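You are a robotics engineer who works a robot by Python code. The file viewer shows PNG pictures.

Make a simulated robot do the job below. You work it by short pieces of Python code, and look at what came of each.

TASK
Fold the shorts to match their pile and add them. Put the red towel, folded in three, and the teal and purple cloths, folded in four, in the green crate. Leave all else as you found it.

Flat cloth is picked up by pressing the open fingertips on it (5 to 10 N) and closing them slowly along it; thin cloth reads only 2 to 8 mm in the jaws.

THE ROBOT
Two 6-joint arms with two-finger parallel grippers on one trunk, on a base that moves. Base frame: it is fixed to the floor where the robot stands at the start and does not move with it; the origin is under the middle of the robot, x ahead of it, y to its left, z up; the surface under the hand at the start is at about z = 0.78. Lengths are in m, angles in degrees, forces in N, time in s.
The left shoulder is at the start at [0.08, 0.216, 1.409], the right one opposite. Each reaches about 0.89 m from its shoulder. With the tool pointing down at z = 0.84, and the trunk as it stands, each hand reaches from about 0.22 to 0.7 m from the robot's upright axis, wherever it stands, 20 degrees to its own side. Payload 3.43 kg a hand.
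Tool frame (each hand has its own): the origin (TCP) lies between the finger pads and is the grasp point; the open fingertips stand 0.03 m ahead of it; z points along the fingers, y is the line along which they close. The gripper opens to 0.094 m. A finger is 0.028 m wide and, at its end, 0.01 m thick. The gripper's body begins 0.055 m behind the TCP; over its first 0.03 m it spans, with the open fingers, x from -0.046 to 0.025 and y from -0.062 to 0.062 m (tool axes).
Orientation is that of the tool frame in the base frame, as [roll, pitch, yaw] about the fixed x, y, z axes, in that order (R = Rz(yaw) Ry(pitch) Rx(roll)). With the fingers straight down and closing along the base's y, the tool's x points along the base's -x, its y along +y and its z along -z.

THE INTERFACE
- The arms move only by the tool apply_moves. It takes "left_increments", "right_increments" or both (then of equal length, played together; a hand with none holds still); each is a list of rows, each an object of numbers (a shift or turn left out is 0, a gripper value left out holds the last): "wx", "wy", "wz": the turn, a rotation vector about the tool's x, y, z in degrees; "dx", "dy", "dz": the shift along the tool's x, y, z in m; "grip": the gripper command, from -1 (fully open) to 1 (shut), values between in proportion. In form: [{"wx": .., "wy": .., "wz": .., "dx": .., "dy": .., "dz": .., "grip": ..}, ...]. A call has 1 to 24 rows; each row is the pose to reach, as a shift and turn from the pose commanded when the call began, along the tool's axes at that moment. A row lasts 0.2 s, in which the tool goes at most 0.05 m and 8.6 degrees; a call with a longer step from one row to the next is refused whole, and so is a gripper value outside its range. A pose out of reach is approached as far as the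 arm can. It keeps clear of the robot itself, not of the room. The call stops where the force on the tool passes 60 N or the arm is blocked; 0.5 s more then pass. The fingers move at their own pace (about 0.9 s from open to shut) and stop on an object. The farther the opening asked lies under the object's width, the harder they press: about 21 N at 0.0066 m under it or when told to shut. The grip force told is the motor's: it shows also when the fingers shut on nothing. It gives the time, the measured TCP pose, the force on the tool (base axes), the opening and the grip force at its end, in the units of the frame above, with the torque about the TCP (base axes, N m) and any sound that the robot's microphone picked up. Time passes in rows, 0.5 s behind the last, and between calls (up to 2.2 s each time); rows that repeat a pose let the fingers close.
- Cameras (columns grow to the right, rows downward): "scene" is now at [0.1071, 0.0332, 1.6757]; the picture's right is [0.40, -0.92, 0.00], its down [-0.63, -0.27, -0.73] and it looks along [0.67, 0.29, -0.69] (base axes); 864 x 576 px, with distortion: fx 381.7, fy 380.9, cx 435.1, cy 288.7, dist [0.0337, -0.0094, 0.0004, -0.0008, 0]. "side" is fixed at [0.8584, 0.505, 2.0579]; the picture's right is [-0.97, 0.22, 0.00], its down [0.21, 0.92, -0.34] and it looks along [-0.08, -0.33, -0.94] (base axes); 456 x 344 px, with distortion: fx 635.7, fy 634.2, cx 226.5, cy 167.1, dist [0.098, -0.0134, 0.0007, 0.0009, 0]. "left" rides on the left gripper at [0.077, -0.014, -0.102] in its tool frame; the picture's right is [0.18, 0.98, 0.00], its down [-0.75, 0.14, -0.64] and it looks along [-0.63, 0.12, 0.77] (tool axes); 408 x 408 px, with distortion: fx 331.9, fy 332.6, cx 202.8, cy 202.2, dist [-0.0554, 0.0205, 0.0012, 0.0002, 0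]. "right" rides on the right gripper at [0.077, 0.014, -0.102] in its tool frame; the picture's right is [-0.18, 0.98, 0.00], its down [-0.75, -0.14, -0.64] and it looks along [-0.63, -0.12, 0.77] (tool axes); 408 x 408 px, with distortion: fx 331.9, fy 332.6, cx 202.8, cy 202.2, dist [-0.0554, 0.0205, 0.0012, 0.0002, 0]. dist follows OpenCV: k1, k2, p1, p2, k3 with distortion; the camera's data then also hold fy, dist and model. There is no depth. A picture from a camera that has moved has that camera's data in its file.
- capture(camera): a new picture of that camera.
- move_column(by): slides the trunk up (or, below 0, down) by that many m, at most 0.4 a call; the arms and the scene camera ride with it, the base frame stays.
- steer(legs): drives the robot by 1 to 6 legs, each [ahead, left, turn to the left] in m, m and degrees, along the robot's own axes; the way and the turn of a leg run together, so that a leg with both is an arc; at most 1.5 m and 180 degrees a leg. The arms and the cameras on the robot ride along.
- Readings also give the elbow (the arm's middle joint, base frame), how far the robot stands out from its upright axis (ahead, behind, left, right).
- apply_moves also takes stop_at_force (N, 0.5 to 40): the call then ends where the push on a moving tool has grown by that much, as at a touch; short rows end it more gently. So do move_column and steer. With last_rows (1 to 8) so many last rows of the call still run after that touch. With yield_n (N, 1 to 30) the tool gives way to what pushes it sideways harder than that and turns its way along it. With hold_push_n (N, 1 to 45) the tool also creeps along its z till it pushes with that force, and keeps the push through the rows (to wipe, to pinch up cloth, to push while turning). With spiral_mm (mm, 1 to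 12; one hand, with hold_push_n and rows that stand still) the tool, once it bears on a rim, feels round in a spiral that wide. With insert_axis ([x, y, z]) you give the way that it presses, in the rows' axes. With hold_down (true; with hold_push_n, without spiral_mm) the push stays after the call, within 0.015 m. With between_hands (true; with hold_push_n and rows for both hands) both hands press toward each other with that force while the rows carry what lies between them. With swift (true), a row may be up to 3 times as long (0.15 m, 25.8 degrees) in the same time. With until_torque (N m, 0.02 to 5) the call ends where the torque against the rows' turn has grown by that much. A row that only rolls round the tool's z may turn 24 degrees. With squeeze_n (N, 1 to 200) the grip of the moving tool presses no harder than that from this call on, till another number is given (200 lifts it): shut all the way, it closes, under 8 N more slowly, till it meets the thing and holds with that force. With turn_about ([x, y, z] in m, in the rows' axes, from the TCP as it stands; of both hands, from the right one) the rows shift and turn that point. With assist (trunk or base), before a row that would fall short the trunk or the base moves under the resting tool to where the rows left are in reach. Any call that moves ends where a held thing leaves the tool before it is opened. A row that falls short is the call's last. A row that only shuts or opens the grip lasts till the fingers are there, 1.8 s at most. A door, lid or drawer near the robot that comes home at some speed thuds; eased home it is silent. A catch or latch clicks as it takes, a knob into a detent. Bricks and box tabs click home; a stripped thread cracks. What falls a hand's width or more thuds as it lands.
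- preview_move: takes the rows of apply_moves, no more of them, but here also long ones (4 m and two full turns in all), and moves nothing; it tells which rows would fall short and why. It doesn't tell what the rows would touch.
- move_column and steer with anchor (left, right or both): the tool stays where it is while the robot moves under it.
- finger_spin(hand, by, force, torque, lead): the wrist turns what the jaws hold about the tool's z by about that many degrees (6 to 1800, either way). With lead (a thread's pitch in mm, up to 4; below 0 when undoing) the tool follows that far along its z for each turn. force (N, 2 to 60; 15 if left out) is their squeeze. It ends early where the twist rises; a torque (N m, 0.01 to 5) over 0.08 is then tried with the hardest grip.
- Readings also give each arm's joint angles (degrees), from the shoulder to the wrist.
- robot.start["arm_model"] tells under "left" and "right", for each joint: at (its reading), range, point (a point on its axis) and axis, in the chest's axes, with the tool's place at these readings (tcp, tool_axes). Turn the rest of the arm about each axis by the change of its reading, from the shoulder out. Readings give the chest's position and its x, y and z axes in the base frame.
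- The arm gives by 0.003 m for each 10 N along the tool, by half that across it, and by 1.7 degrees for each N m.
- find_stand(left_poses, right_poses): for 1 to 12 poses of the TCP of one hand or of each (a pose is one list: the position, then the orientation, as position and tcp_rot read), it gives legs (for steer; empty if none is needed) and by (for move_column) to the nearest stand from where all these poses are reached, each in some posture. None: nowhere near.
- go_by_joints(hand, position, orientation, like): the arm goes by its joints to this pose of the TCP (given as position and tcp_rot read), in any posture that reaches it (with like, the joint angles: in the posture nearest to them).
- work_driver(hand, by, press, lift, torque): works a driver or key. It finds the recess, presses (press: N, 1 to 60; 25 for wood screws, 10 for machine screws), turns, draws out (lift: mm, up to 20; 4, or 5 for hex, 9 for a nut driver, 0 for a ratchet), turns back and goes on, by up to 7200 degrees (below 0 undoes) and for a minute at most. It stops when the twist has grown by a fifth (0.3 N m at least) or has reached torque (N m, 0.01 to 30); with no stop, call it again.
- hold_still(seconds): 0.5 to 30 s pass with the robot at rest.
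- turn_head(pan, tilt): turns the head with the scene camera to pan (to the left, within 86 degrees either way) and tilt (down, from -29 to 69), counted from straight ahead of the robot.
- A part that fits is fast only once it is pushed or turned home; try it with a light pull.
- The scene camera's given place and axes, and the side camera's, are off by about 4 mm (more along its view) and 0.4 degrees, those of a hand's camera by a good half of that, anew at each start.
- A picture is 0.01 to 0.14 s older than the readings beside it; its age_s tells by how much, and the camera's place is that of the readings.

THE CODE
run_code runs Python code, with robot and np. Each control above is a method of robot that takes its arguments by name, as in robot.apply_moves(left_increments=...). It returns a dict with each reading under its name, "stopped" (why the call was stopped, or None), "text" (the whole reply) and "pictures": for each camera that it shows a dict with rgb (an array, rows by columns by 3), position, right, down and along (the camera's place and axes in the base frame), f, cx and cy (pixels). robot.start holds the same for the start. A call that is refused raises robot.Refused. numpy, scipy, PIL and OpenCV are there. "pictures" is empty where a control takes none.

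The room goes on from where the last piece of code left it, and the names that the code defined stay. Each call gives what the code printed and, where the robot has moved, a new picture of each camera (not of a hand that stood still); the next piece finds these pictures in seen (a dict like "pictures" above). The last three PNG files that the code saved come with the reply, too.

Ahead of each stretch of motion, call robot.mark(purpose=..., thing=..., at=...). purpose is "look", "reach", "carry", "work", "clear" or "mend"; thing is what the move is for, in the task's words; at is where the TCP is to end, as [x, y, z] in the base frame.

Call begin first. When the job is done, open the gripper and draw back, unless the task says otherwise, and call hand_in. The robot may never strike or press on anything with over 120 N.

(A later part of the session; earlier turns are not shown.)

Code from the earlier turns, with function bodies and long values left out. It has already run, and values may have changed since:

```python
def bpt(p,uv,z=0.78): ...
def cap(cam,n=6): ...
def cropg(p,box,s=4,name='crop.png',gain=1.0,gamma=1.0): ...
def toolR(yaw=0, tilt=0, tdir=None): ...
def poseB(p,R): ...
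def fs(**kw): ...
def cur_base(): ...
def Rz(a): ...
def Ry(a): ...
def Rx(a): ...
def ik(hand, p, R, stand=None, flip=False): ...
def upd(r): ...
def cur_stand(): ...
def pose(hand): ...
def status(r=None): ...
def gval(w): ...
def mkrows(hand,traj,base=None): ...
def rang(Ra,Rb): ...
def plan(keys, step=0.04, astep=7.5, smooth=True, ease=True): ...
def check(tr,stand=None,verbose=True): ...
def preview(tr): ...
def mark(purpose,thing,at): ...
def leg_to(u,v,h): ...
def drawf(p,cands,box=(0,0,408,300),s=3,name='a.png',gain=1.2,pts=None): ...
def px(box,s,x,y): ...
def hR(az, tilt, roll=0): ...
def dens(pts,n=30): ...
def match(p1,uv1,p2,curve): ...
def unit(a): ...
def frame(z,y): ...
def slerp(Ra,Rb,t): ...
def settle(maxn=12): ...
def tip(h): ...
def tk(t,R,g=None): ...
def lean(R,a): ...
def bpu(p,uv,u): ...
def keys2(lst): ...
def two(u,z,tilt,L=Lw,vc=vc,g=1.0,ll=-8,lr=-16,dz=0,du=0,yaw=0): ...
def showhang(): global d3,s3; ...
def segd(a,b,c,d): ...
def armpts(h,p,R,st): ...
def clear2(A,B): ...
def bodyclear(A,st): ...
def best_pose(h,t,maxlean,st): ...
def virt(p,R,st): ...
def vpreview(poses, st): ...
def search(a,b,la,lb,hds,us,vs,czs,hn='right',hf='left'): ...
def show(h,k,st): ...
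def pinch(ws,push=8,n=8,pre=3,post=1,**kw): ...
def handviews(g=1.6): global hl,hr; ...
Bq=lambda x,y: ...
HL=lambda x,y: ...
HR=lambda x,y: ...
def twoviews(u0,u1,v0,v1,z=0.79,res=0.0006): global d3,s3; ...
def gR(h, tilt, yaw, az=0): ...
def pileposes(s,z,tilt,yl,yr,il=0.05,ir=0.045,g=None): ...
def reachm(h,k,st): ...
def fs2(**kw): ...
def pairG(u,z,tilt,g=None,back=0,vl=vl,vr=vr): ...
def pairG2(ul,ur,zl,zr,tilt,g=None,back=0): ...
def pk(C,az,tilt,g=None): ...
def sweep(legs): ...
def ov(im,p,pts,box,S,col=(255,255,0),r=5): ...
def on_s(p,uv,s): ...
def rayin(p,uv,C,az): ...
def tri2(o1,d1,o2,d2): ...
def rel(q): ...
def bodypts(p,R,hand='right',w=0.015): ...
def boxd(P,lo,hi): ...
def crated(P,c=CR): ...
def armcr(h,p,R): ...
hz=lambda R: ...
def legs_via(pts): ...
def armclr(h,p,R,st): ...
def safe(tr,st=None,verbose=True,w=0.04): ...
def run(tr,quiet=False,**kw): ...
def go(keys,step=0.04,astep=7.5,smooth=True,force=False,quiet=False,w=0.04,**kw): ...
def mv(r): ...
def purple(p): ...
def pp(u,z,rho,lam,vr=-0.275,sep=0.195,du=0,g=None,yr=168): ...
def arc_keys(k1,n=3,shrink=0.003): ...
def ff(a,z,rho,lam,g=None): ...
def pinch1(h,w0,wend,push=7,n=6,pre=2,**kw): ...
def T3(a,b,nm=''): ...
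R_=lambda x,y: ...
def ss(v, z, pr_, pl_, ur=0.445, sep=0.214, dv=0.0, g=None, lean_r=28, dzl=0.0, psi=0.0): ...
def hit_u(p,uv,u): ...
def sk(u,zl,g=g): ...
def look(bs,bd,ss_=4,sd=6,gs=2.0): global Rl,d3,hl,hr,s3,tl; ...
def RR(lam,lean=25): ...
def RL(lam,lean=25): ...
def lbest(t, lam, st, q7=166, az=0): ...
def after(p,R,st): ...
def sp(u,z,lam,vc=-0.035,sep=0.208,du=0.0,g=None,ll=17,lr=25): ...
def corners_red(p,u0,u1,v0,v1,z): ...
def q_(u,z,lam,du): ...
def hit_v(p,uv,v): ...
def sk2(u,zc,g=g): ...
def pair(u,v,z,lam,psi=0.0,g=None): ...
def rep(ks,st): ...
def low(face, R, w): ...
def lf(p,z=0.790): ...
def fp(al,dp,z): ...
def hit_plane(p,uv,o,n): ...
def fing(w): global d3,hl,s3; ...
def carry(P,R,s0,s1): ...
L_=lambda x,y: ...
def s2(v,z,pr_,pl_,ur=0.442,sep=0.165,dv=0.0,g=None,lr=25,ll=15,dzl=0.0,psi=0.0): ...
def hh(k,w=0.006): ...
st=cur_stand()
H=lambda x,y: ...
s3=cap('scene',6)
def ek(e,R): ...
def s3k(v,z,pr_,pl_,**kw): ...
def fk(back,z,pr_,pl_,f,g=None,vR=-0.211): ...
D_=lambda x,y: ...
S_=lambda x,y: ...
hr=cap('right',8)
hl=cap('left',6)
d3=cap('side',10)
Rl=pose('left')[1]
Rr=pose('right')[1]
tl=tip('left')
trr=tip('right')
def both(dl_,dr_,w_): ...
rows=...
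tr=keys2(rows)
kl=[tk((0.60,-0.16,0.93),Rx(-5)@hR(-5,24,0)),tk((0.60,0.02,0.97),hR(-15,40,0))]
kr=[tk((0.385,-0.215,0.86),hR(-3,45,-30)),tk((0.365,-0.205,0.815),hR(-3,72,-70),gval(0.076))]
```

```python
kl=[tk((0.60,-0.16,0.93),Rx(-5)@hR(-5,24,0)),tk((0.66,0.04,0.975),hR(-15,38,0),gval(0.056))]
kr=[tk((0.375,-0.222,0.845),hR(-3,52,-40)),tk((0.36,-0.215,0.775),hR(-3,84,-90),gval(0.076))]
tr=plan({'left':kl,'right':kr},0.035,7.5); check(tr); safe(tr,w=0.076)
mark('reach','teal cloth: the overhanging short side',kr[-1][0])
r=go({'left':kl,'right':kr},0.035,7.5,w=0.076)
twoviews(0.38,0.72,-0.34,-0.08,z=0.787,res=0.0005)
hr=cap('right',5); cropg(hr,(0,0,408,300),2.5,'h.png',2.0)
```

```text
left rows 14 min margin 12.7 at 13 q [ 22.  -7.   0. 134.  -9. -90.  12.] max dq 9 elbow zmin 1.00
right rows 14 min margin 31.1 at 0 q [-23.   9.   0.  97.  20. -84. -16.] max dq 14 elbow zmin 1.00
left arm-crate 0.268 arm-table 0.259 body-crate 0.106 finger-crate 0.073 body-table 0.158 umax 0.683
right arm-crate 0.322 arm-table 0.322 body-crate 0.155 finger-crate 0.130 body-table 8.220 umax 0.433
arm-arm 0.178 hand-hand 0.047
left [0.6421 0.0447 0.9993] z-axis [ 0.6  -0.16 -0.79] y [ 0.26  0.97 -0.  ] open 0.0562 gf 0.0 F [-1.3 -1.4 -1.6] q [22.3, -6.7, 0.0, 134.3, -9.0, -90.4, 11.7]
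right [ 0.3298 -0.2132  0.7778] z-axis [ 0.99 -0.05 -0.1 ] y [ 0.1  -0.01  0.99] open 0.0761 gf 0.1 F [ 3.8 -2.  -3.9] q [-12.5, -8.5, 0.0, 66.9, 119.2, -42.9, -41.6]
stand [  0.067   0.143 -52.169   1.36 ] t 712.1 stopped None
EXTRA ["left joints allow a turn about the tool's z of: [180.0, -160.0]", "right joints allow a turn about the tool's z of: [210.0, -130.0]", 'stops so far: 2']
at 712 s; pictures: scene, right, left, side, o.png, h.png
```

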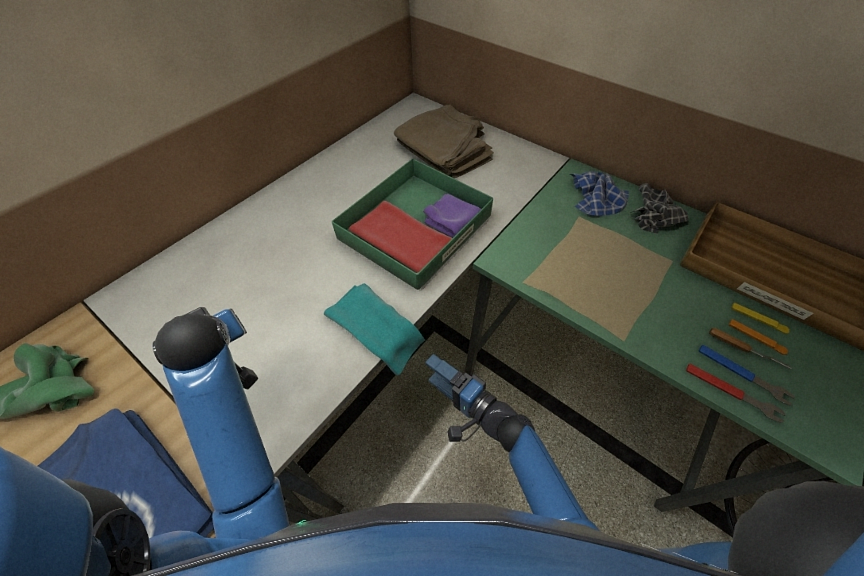

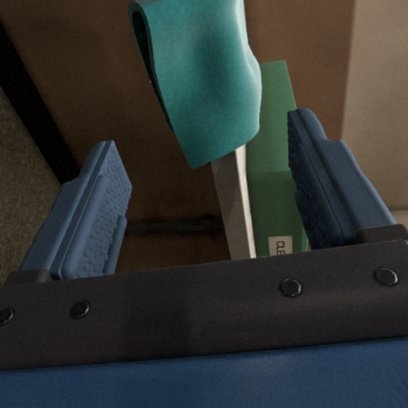

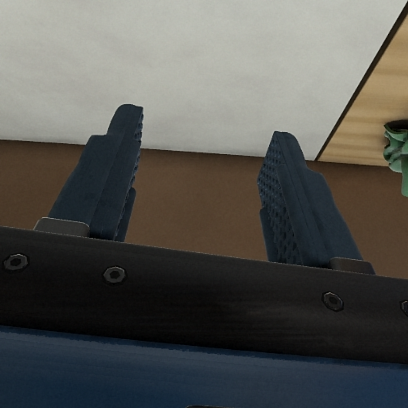

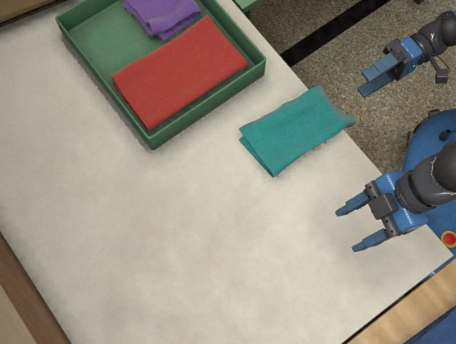

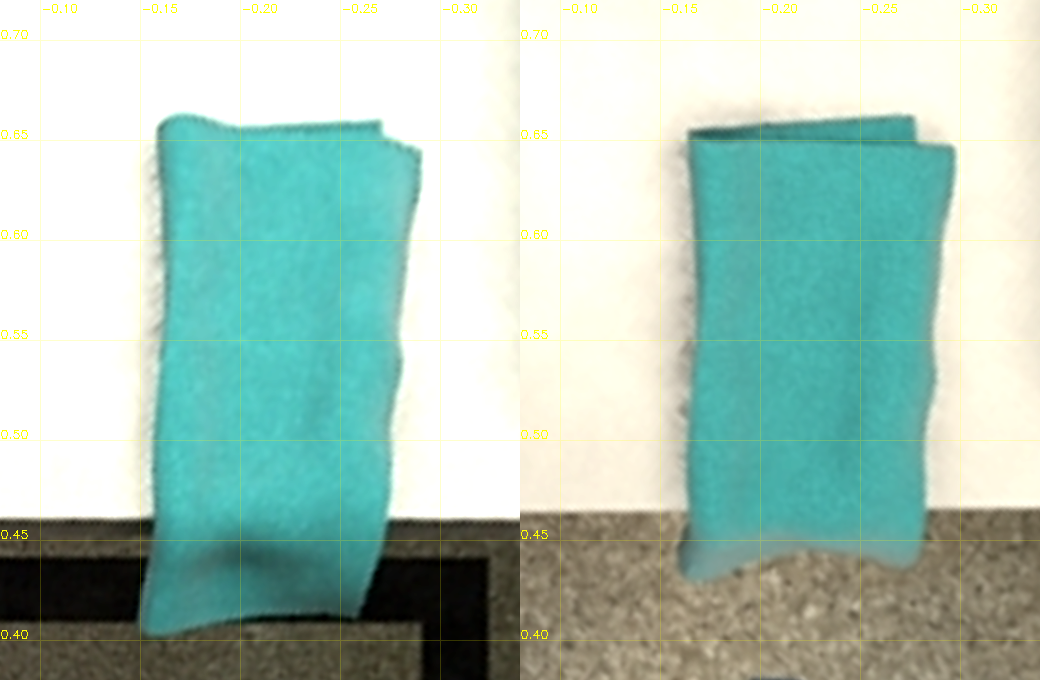

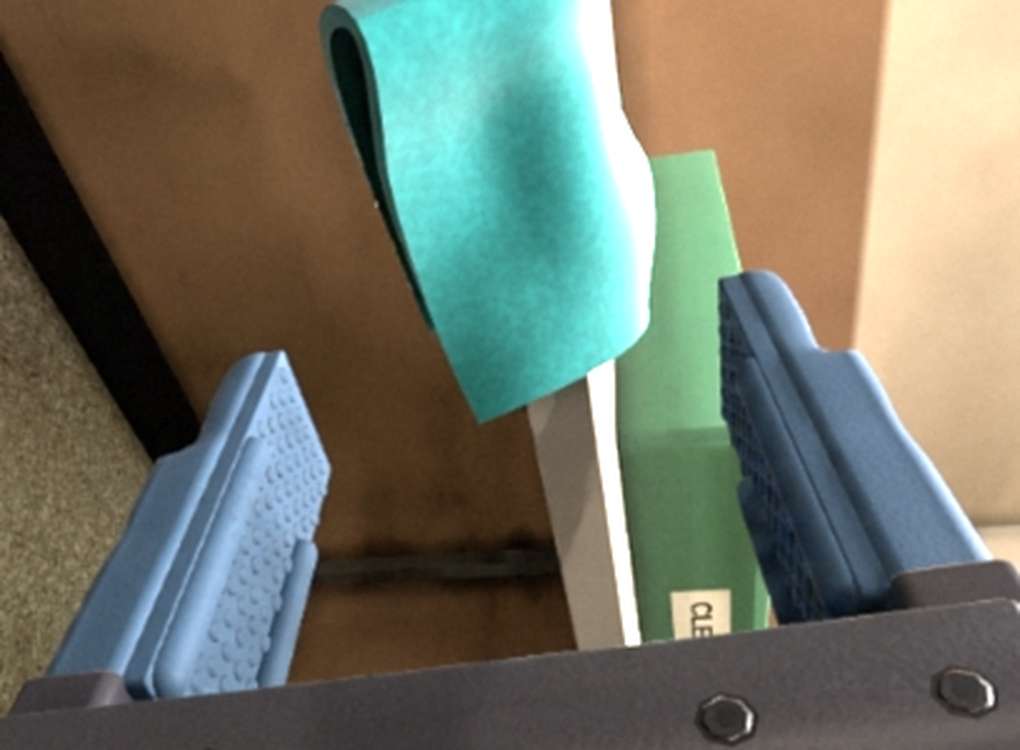

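```python
bs=(315,275,435,385); cropg(s3,bs,8,'a.png',1.9)
bd=(230,75,365,185); cropg(d3,bd,7.5,'b.png',1.6)
Rl=pose('left')[1]; tl=tip('left')
for uv in [(480,422),(432,328),(340,5)]:
    print(uv,[hit_u(hr,px((0,0),2.5,*uv),u).round(3) for u in (0.42,0.43)])
print('table edge silhouettes',[hit_u(hr,px((0,0),2.5,*uv),0.47).round(3) for uv in [(612,20),(620,110),(655,200),(648,330)]])
Rv=toolR(-90)
for t in [(0.545,-0.186,0.83),(0.545,-0.186,0.7905),(0.545,-0.165,0.7905)]:
    k=tk(t,Rv); print(ik('left',*k[:2])[0].round(0),np.round(reachm('left',k,st)[:2],3))
```

```text
(480, 422) [array([ 0.42 , -0.271,  0.75 ]), array([ 0.43 , -0.278,  0.748])]
(432, 328) [array([ 0.42 , -0.238,  0.744]), array([ 0.43 , -0.244,  0.741])]
(340, 5) [array([ 0.42 , -0.161,  0.745]), array([ 0.43 , -0.163,  0.742])]
table edge silhouettes [array([ 0.47 , -0.185,  0.798]), array([ 0.47 , -0.208,  0.797]), array([ 0.47 , -0.234,  0.805]), array([ 0.47 , -0.278,  0.799])]
[  -5.   20.    0.   83.    0. -103.  -33.] [ 0.124 12.38 ]
[ -5.  19.   0.  77.   0. -96. -33.] [ 0.102 19.317]
[ -3.  16.   0.  81.   0. -97. -34.] [ 0.116 17.94 ]
at 712 s; pictures: a.png, b.png
```

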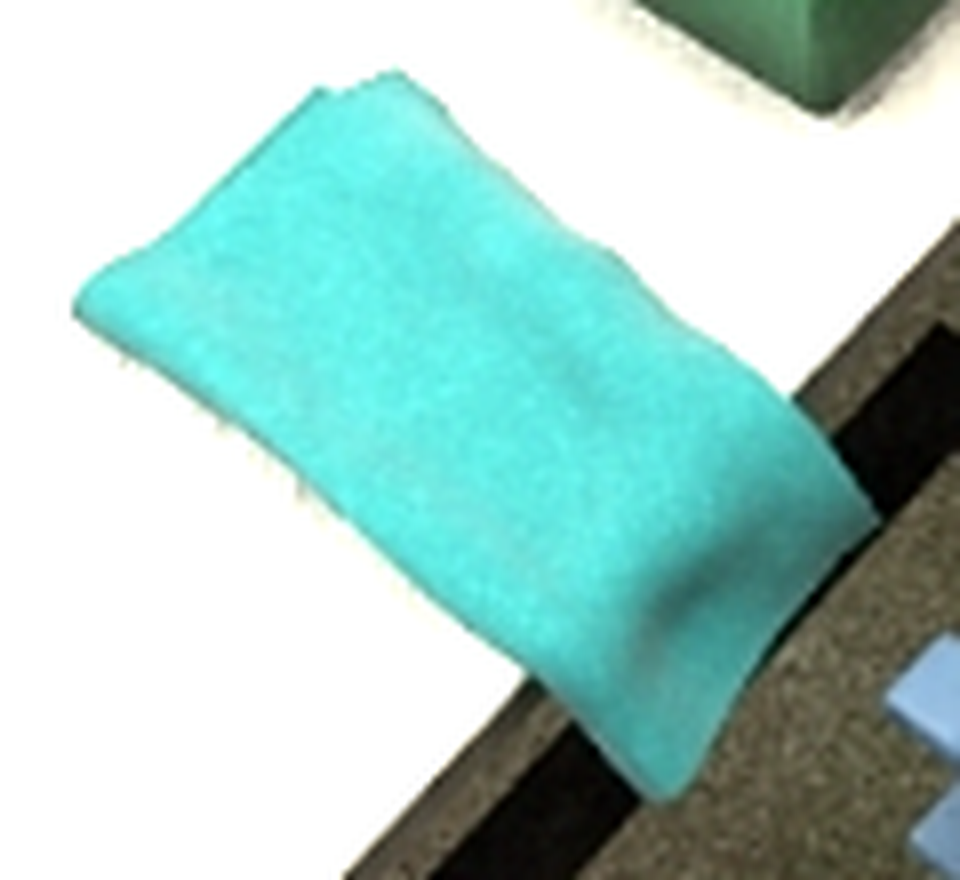

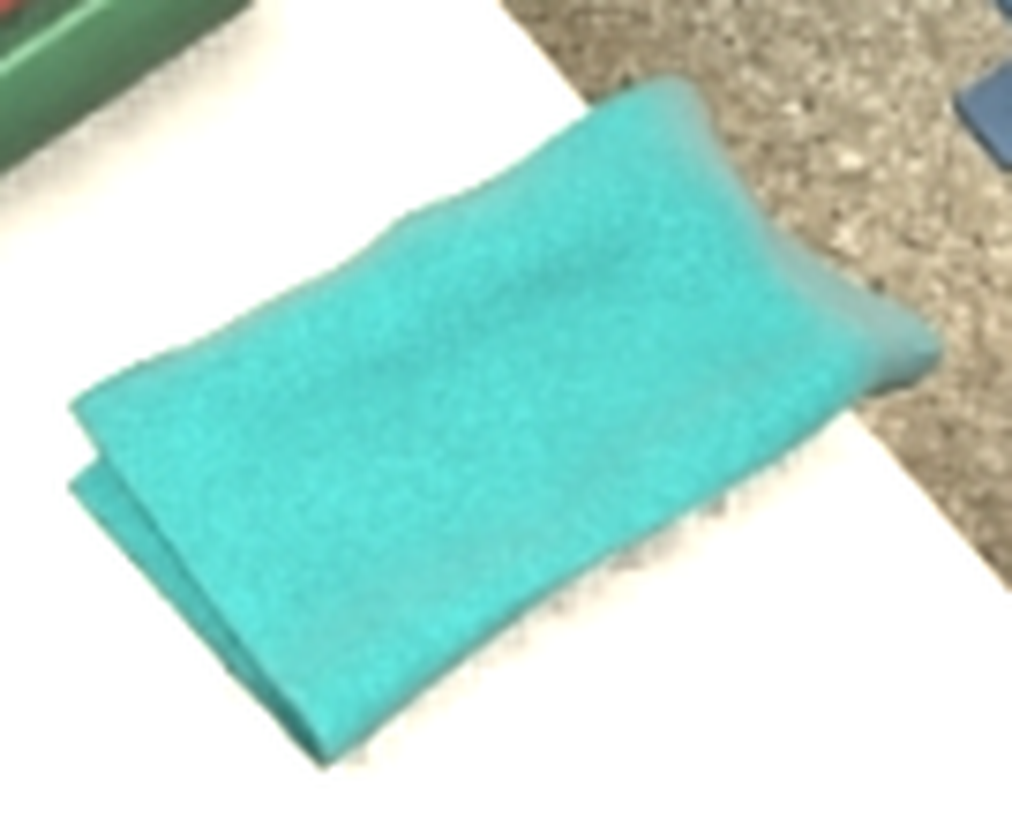

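```python
Rv=toolR(-90); Rv0=toolR(-88); Rv1=toolR(-92.5)
ks=[tk((0.575,-0.12,0.89),slerp(pose('left')[1],Rv0,0.7),-1),tk((0.536,-0.188,0.825),Rv0,-1)]
tr1=plan({'left':ks},0.035,7.5)
rows=[tk((0.535,-0.189,0.809),Rv0,-1),tk((0.535,-0.189,0.797),Rv0,-1),tk((0.535,-0.189,0.7905),Rv0,-1),tk((0.535,-0.189,0.7905),Rv0,-1)]
for f in np.linspace(0,1,6)[1:]: rows.append(tk((0.535,-0.189+0.024*f,0.7905),slerp(Rv0,Rv1,f),-1))
tr={'left':tr1['left']+rows}; check(tr); safe(tr,w=0.094)
mark('mend','teal cloth: roll the top layer back onto the lower edge',rows[-1][0])
r=run(tr)
s3=cap('scene',5); d3=cap('side',5); hr=cap('right',4); hl=cap('left',4)
cropg(d3,bd,7,'b.png',1.5); cropg(hr,(0,0,408,300),2.5,'h.png',2.0); cropg(hl,(0,0,408,300),2.5,'a.png',1.6)
```

```text
left rows 20 min margin 9.7 at 7 q [   1.   10.    0.  105.   -2. -105.  -20.] max dq 9 elbow zmin 1.00
left arm-crate 0.249 arm-table 0.244 body-crate 0.128 finger-crate 0.158 body-table 0.096 umax 0.683
arm-arm 0.211 hand-hand 0.102
left [ 0.5345 -0.1646  0.8205] z-axis [ 0.01  0.   -1.  ] y [ 1.   -0.05  0.01] open 0.0938 gf 0.1 F [-0.8 -0.9  1.7] q [-4.6, 15.2, 0.0, 82.4, -0.4, -97.6, -35.9]
right [ 0.33   -0.2131  0.7781] z-axis [ 0.99 -0.05 -0.1 ] y [ 0.1  -0.01  0.99] open 0.0761 gf 0.0 F [ 3.2 -1.9 -3.6] q [-12.5, -8.5, 0.0, 67.1, 119.0, -42.8, -41.4]
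stand [  0.067   0.143 -52.167   1.36 ] t 716.5 stopped None
EXTRA ["left joints allow a turn about the tool's z of: [130.0, -200.0]", 'stops so far: 2']
at 717 s; pictures: scene, left, side, b.png, h.png, a.png
```

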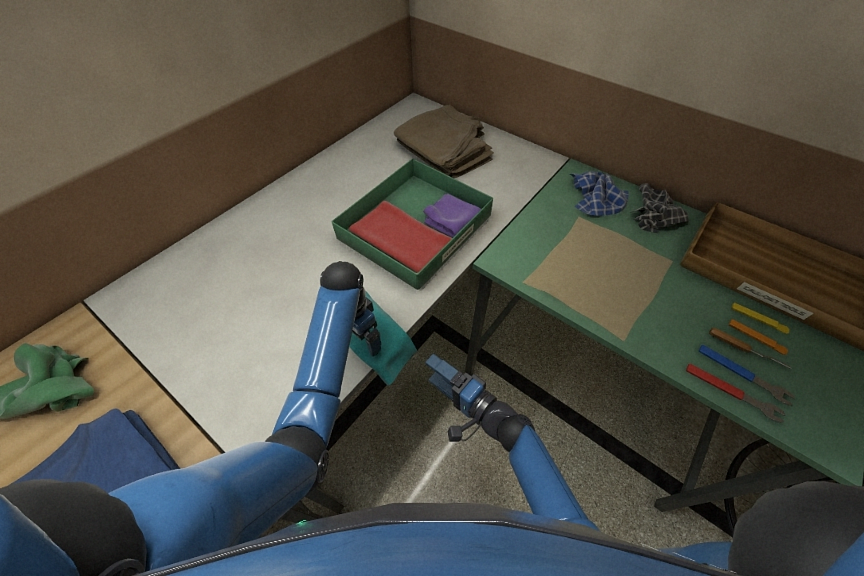

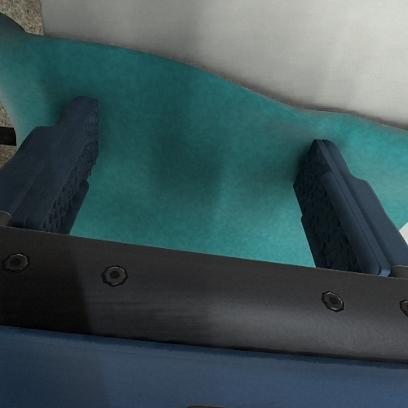

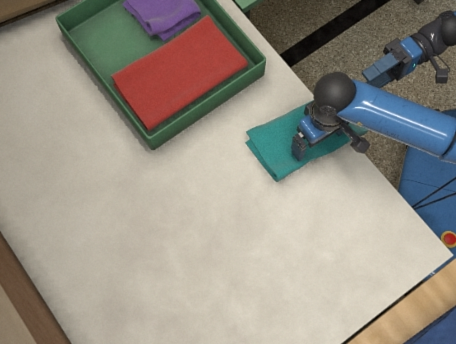

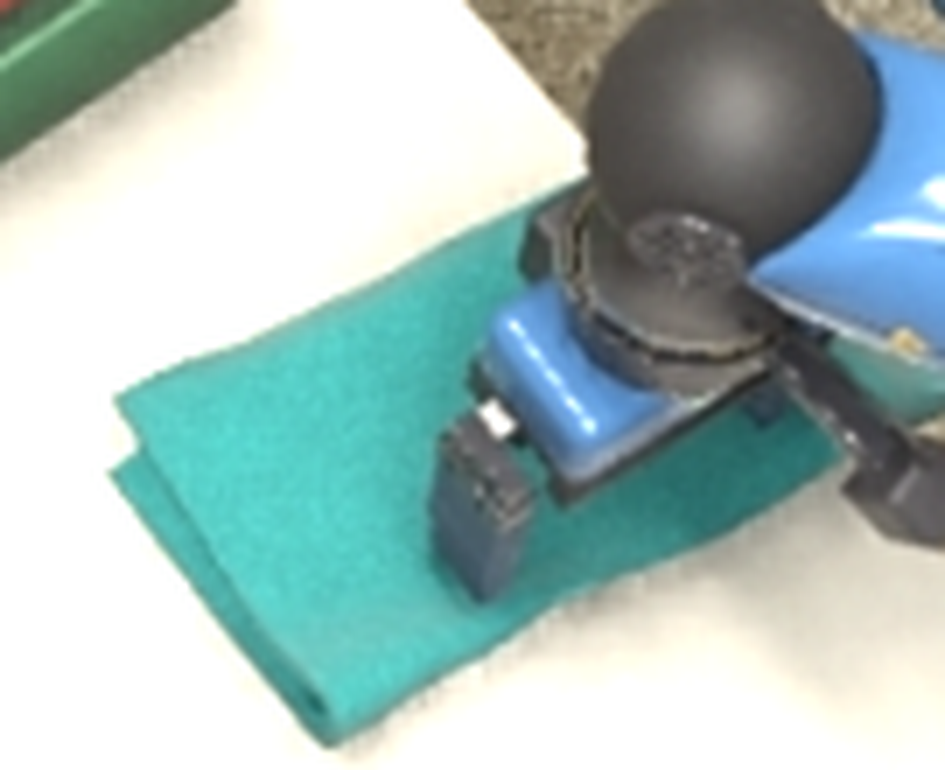

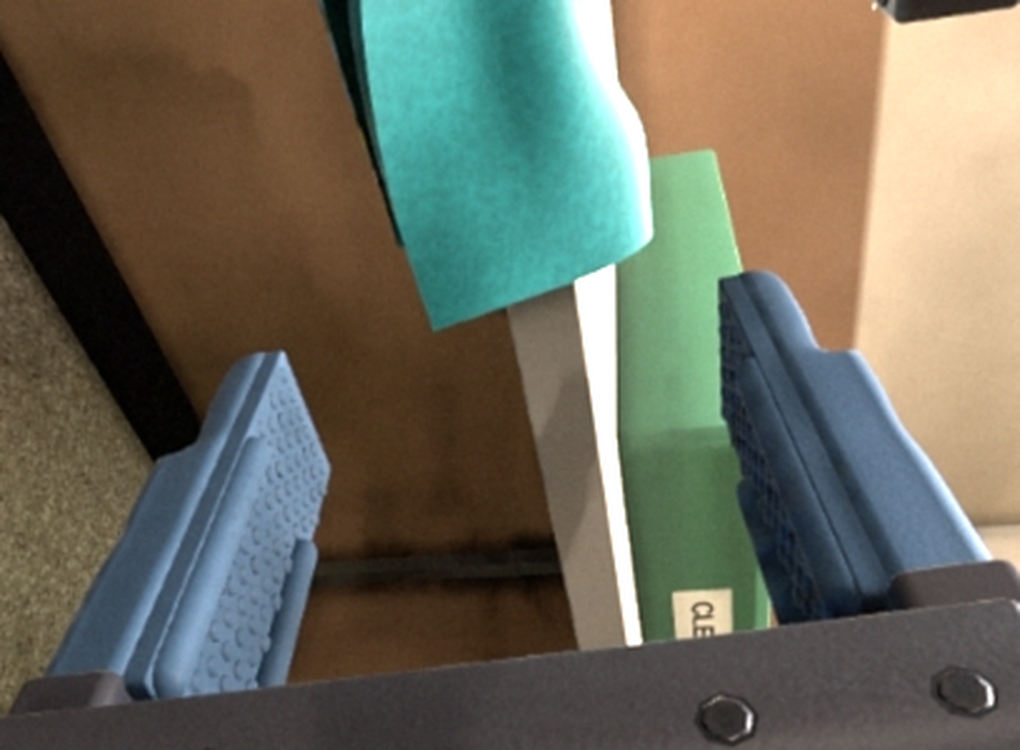

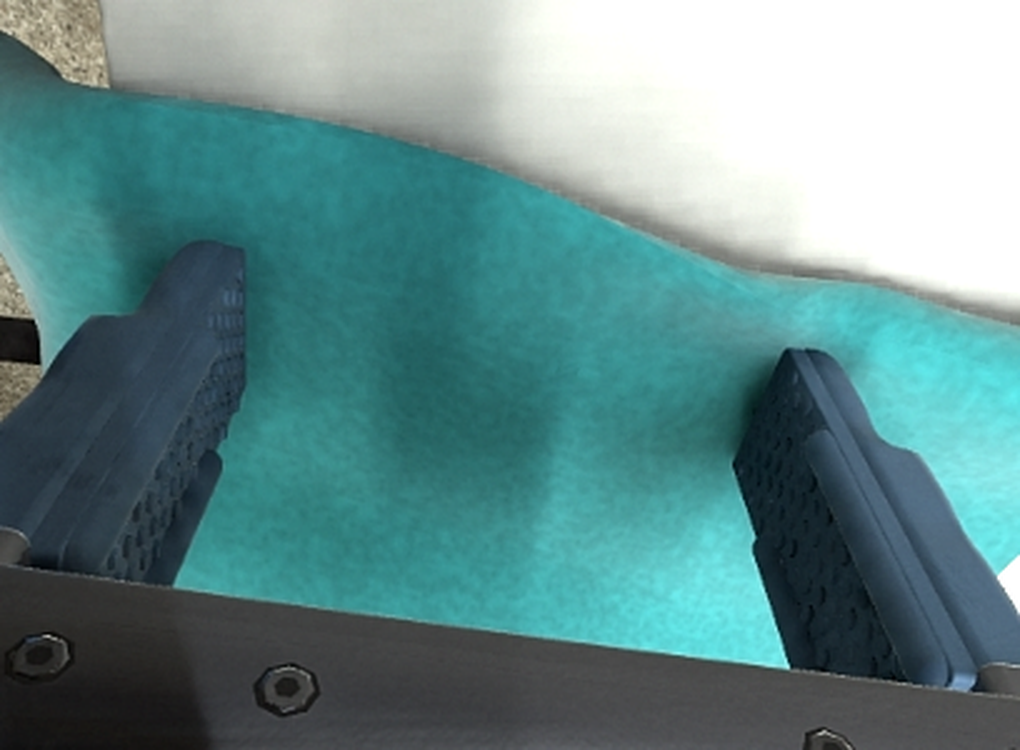

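```python
hr0=hr; d30=d3
Rv1=pose('left')[1]; t0=tip('left'); print(t0)
Rv2=toolR(-92.5)
rows=[tk((0.535,-0.165,0.793),Rv2,-1),tk((0.535,-0.164,0.7948),Rv2,-1),tk((0.535,-0.160,0.7948),Rv2,-1),tk((0.535,-0.156,0.7948),Rv2,-1),tk((0.535,-0.152,0.7948),Rv2,-1)]
r=run({'left':rows})
def nearlook():
    global s3,d3,hr,hl
    s3=cap('scene',5); d3=cap('side',5); hr=cap('right',4); hl=cap('left',4)
    cropg(d3,bd,7,'b.png',1.5); cropg(hr,(0,0,408,300),2.5,'h.png',2.0); cropg(hl,(0,0,408,300),2.5,'a.png',1.6)
nearlook()
```

```text
[ 0.53465582 -0.16445622  0.79050059]
left [ 0.5356 -0.1522  0.8239] z-axis [-0. -0. -1.] y [ 1.   -0.04 -0.  ] open 0.094 gf 0.1 F [-1.1 -1.4  0.8] q [-3.4, 13.6, 0.0, 85.2, 0.1, -98.8, -36.9]
right [ 0.3301 -0.2131  0.7781] z-axis [ 0.99 -0.05 -0.1 ] y [ 0.1  -0.01  0.99] open 0.0761 gf 0.0 F [ 3.3 -1.8 -3.4] q [-12.5, -8.5, 0.0, 67.1, 119.0, -42.8, -41.4]
stand [  0.067   0.143 -52.169   1.36 ] t 717.9 stopped None
EXTRA ["left joints allow a turn about the tool's z of: [130.0, -200.0]", 'stops so far: 2']
at 719 s; pictures: scene, left, side, b.png, h.png, a.png
```

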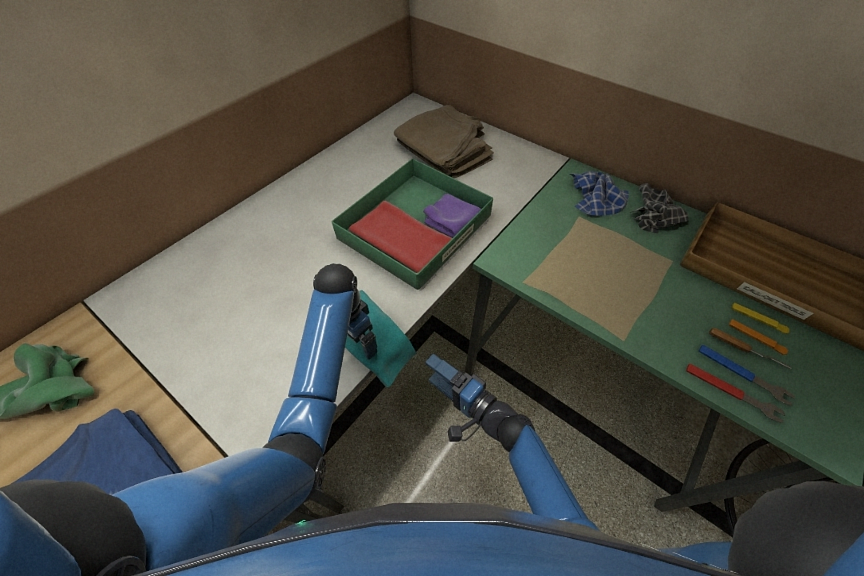

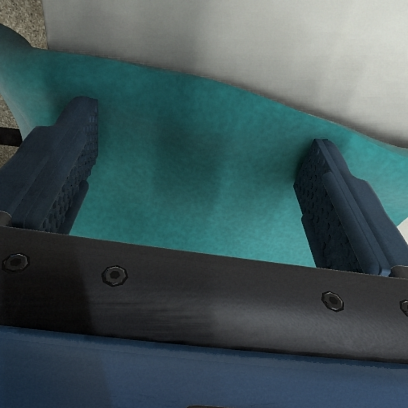

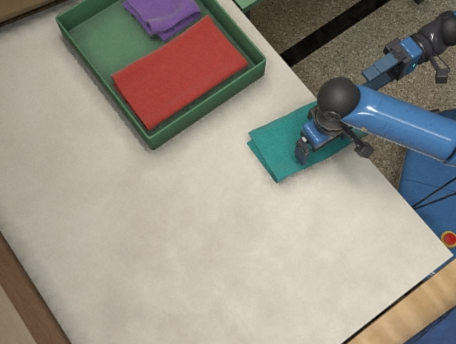

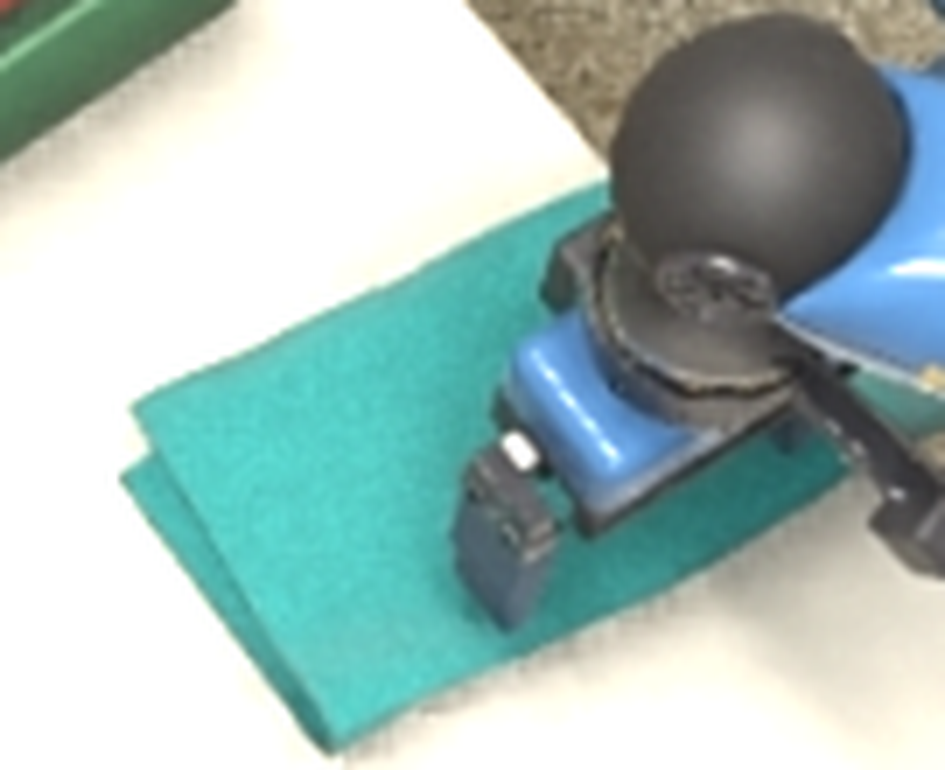

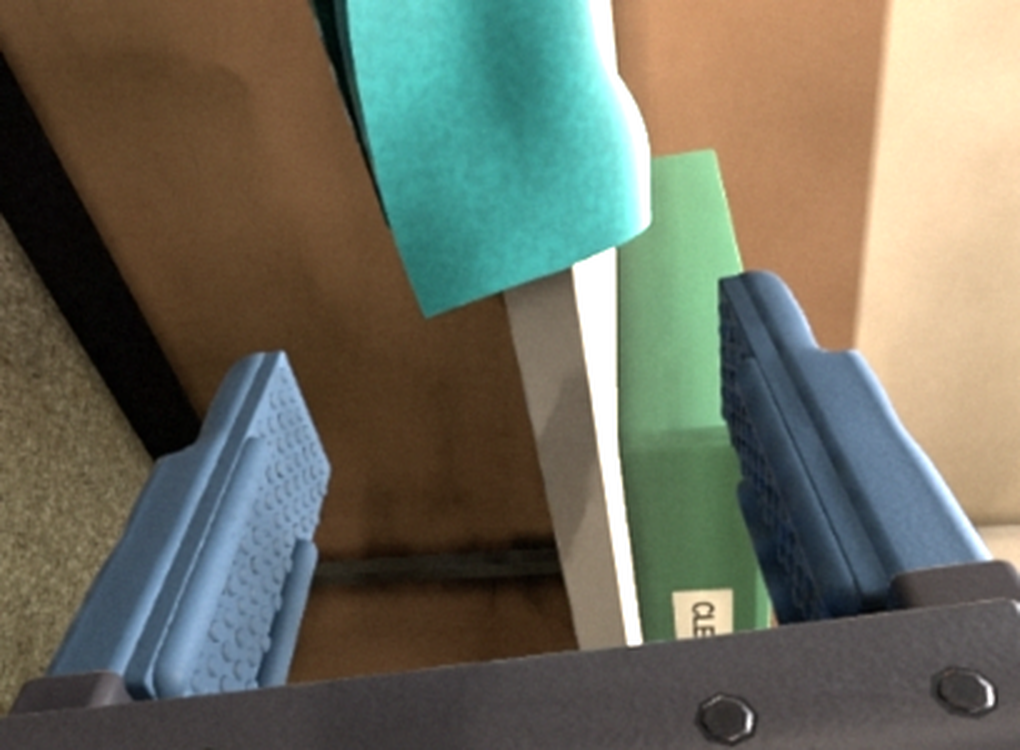

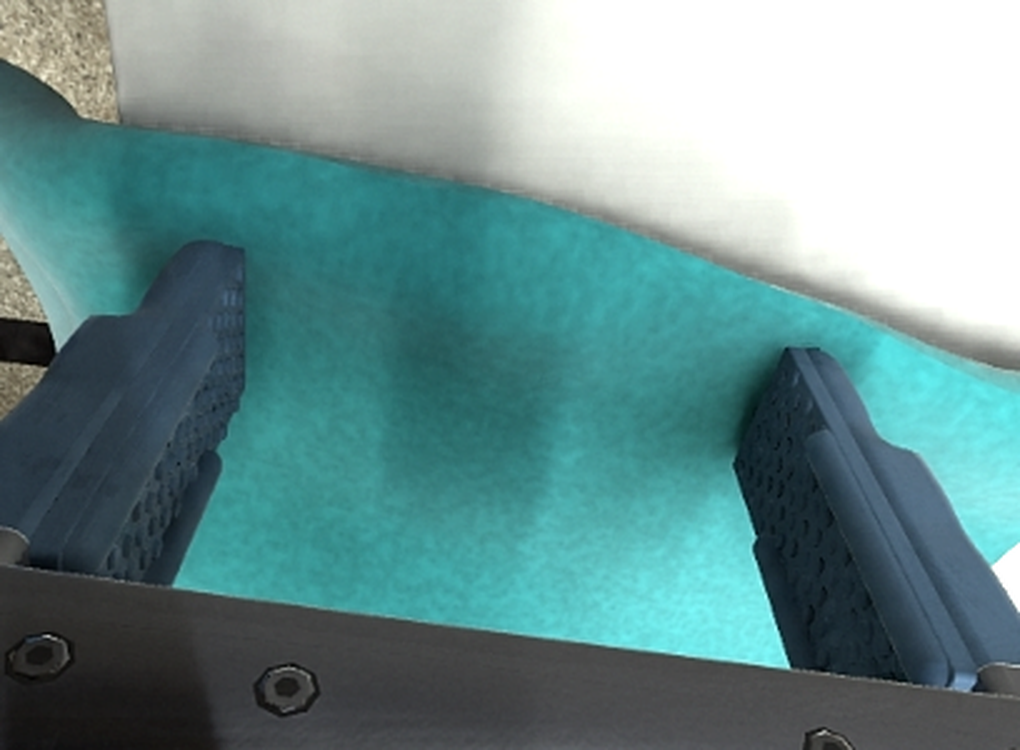

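```python
Rs=hR(0,88,-90); W=0.070
kl=[tk((0.54,-0.148,0.83),toolR(-92.5)),tk((0.59,-0.08,0.91),slerp(toolR(-92.5),hR(-25,36,0),0.5),gval(0.06)),tk((0.665,0.02,0.975),hR(-25,36,0),gval(0.05))]
P0,R0_=pose('right'); P1=low([0.385,-0.238,0.724],Rs,W)
kr=[(P0+(P1-P0)*0.2,slerp(R0_,Rs,0.2),None),(P0+(P1-P0)*0.6,slerp(R0_,Rs,0.6),gval(W)),(P1,Rs,gval(W))]
tr=plan({'left':kl,'right':kr},0.035,7.5); check(tr); safe(tr,w=0.076)
mark('mend','teal cloth: the top layer\'s near corner',P1)
r=run(tr)
twoviews(0.38,0.72,-0.32,-0.06,z=0.787,res=0.0005)
hr=cap('right',5); cropg(hr,(0,0,408,300),2.5,'h.png',2.0)
bs=(350,315,440,400); cropg(s3,bs,10,'a.png',2.0)
```

```text
left rows 12 min margin 9.1 at 2 q [  -0.   11.    0.  101.    0. -106.  -30.] max dq 6 elbow zmin 1.00
right rows 12 min margin 39.9 at 11 q [-10.   3.   0.  46. 124. -54. -51.] max dq 2 elbow zmin 1.00
left arm-crate 0.293 arm-table 0.252 body-crate 0.170 finger-crate 0.193 body-table 0.120 umax 0.696
right arm-crate 0.385 arm-table 0.311 body-crate 0.227 finger-crate 0.168 body-table 8.220 umax 0.388
arm-arm 0.226 hand-hand 0.125
left [0.6497 0.0277 1.    ] z-axis [ 0.53 -0.25 -0.81] y [ 0.42  0.91 -0.  ] open 0.05 gf 0.1 F [-1.5 -2.1 -1.9] q [24.5, -3.3, 0.0, 132.1, -1.5, -92.8, 2.2]
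right [ 0.3563 -0.2382  0.76  ] z-axis [ 1.   -0.01 -0.04] y [0.04 0.   1.  ] open 0.07 gf 0.1 F [ 1.8  2.3 -1.5] q [-10.3, 3.0, 0.0, 47.0, 124.3, -53.3, -50.9]
stand [  0.067   0.142 -52.169   1.36 ] t 721.4 stopped None
EXTRA ["left joints allow a turn about the tool's z of: [170.0, -170.0]", "right joints allow a turn about the tool's z of: [220.0, -120.0]", 'stops so far: 2']
at 721 s; pictures: scene, right, left, side, o.png, h.png, a.png
```

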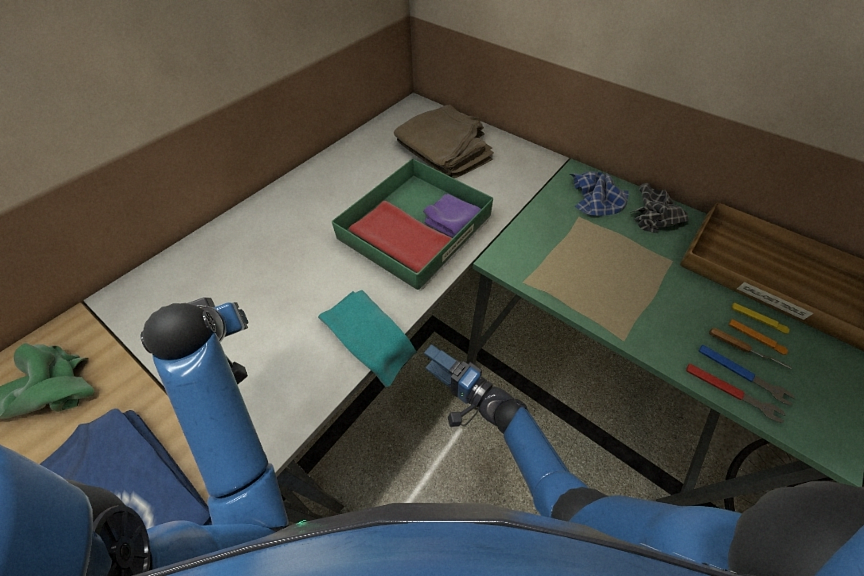

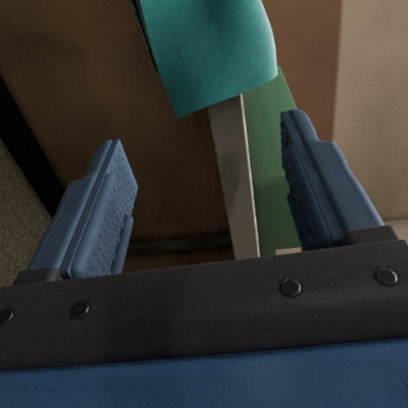

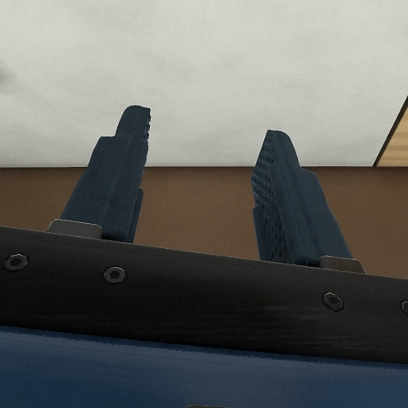

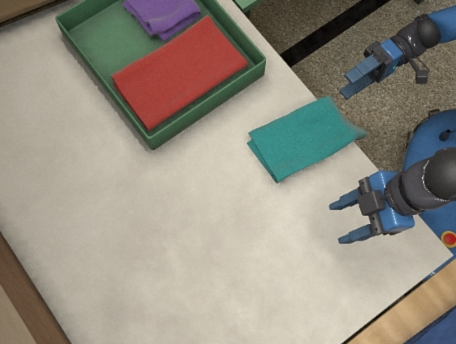

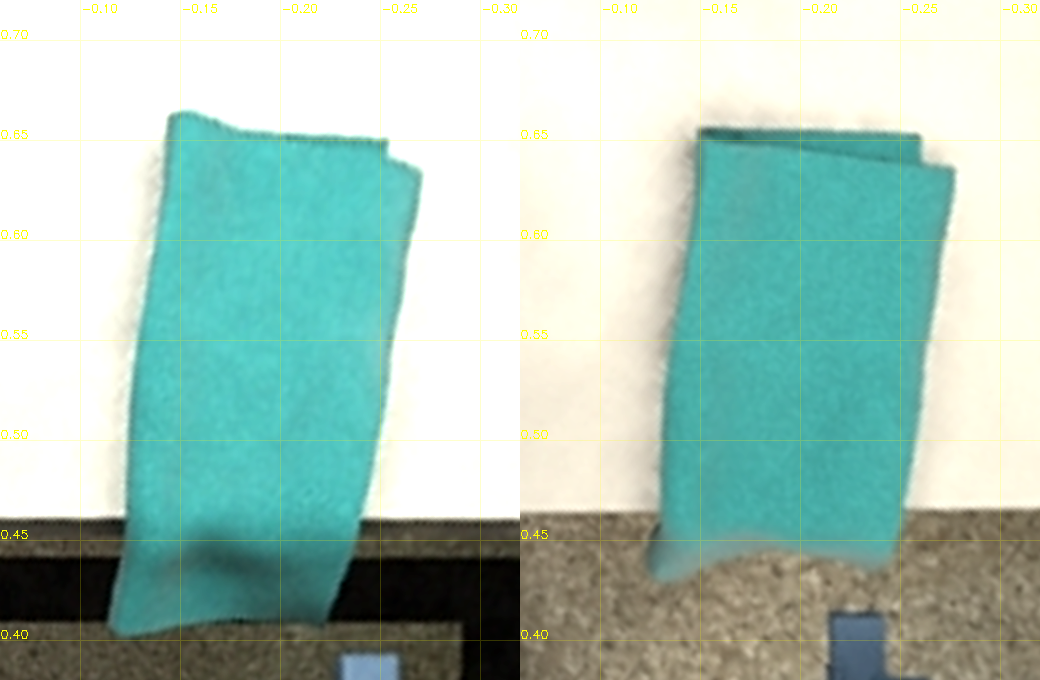

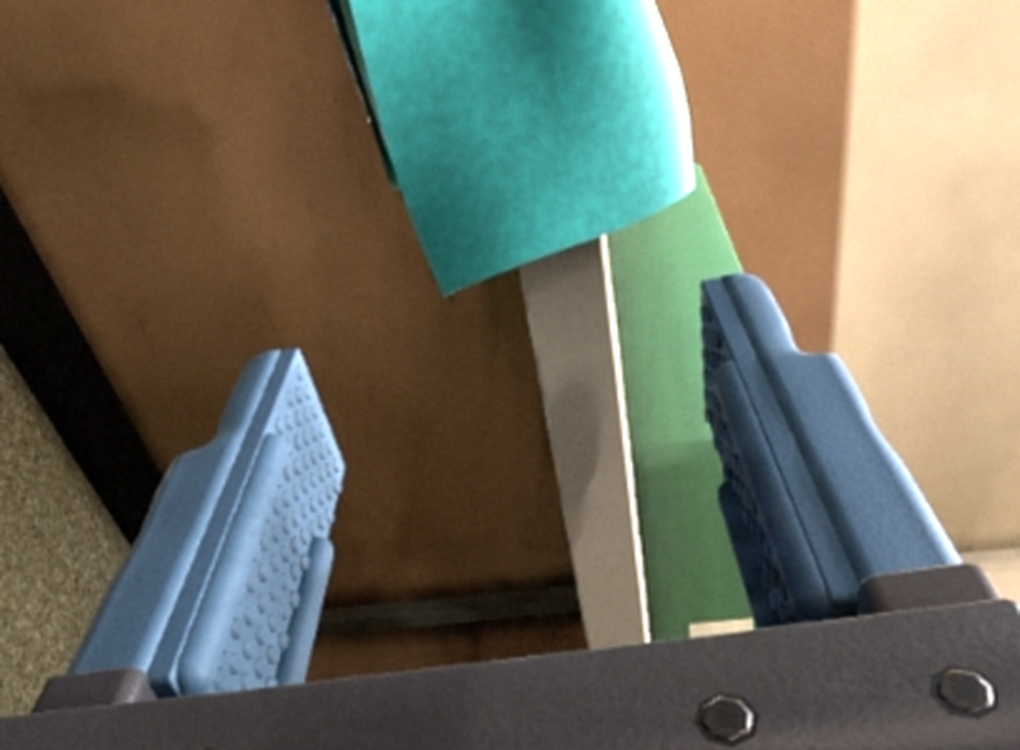

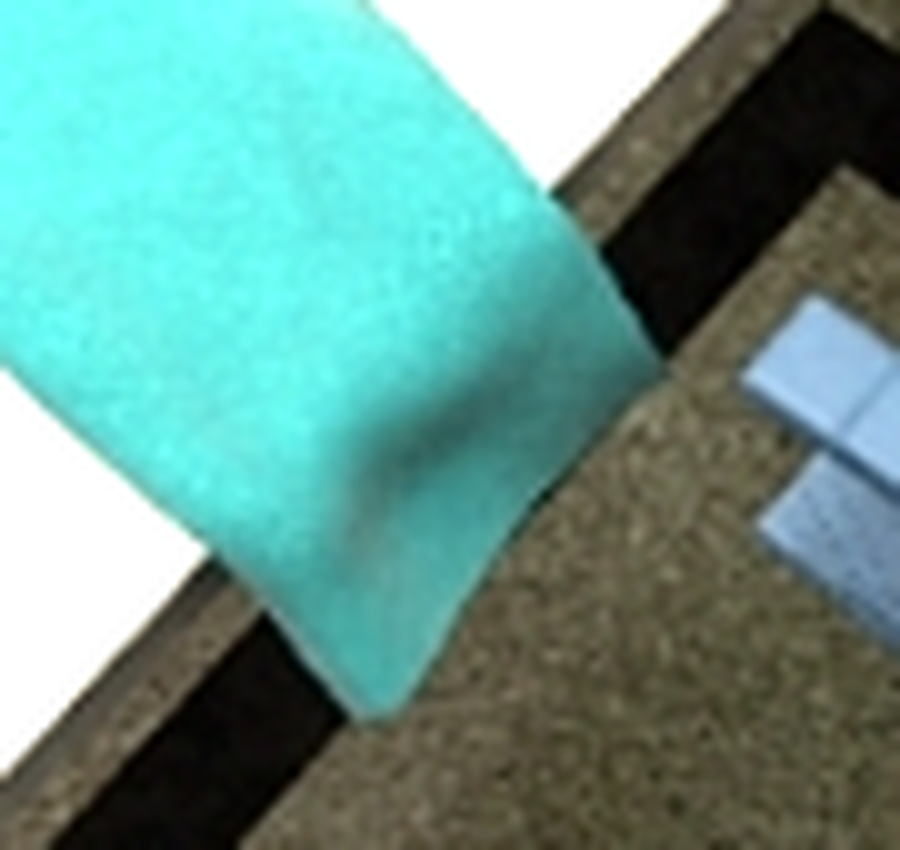

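```python
H=lambda x,y:(hr,px((0,0),2.5,x,y)); S_=lambda x,y:(s3,px(bs,10,x,y))
Ct=T3(H(445,295),S_(668,370),'top corner')
for u in (Ct[0],Ct[0]+0.005,Ct[0]+0.01): print('bottom',hit_u(hr,px((0,0),2.5,396,188),u).round(4))
sil=np.array([px(bs,10,*p) for p in dens([(668,370),(600,255),(560,200),(480,115),(370,0)],20)])
for p in [(520,268),(600,237),(660,210),(695,188)]: print(match(hr,px((0,0),2.5,*p),s3,sil))
ne=np.array([px(bs,10,*p) for p in dens([(668,370),(590,450),(510,540),(450,630),(395,715)],20)])
for p in [(400,190),(372,100),(350,10)]: print(match(hr,px((0,0),2.5,*p),s3,ne))
```

```text
top corner [ 0.4218 -0.2372  0.7439] 0.001 in left tip frame [ 0.2678 -0.3291  0.0848]
bottom [ 0.4218 -0.2131  0.7395]
bottom [ 0.4268 -0.2147  0.7383]
bottom [ 0.4318 -0.2163  0.7372]
[([0.416, -0.231, 0.762], np.float64(0.0011))]
[([0.41, -0.225, 0.779], np.float64(0.0006))]
[([0.44, -0.234, 0.793], np.float64(0.0))]
[([0.454, -0.235, 0.803], np.float64(0.0001))]
[([0.425, -0.215, 0.74], np.float64(0.0008))]
[([0.425, -0.197, 0.739], np.float64(0.0012))]
[([0.425, -0.181, 0.739], np.float64(0.0006))]
at 721 s; pictures: none, as the robot has not moved
```

```python
Rs=hR(-7,88,-90); W=0.090
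def sc(u,z,w_=W,v0=-0.237,R=None):
    R=Rs if R is None else R
    return (low([u,v0-0.123*(u-0.43),z],R,w_),R,gval(w_))
ks=[sc(0.40,0.724),sc(0.456,0.727),sc(0.456,0.740),sc(0.446,0.751),sc(0.437,0.767),sc(0.432,0.783)]
tr=plan({'right':ks},0.014,5); check(tr); print(preview(tr)['text'])
r=run(tr)
hr=cap('right',5); cropg(hr,(0,0,408,300),2.5,'h.png',2.0)
s3=cap('scene',5); cropg(s3,(350,305,460,400),9,'a.png',2.0)
d3=cap('side',5); cropg(d3,(290,60,400,170),8,'b.png',1.5)
```

```text
right rows 12 min margin 18.9 at 5 q [-22.   9.   0.  41. 145. -43. -64.] max dq 9 elbow zmin 1.00
every row is in reach
every row is in reach
left [0.6496 0.0274 0.9997] z-axis [ 0.53 -0.25 -0.81] y [ 0.42  0.91 -0.  ] open 0.05 gf 0.1 F [-1.4 -0.9 -0.1] q [24.5, -3.4, 0.0, 132.1, -1.6, -92.8, 2.2]
right [ 0.4034 -0.2341  0.8293] z-axis [ 0.99 -0.11 -0.03] y [ 0.03 -0.01  1.  ] open 0.0902 gf 0.1 F [ 3.2  0.7 -3.2] q [-20.4, -2.3, 0.0, 68.9, 127.8, -32.6, -43.3]
stand [  0.067   0.142 -52.167   1.36 ] t 724.2 stopped None
EXTRA ["right joints allow a turn about the tool's z of: [210.0, -130.0]", 'stops so far: 2']
at 724 s; pictures: scene, right, side, h.png, a.png, b.png
```

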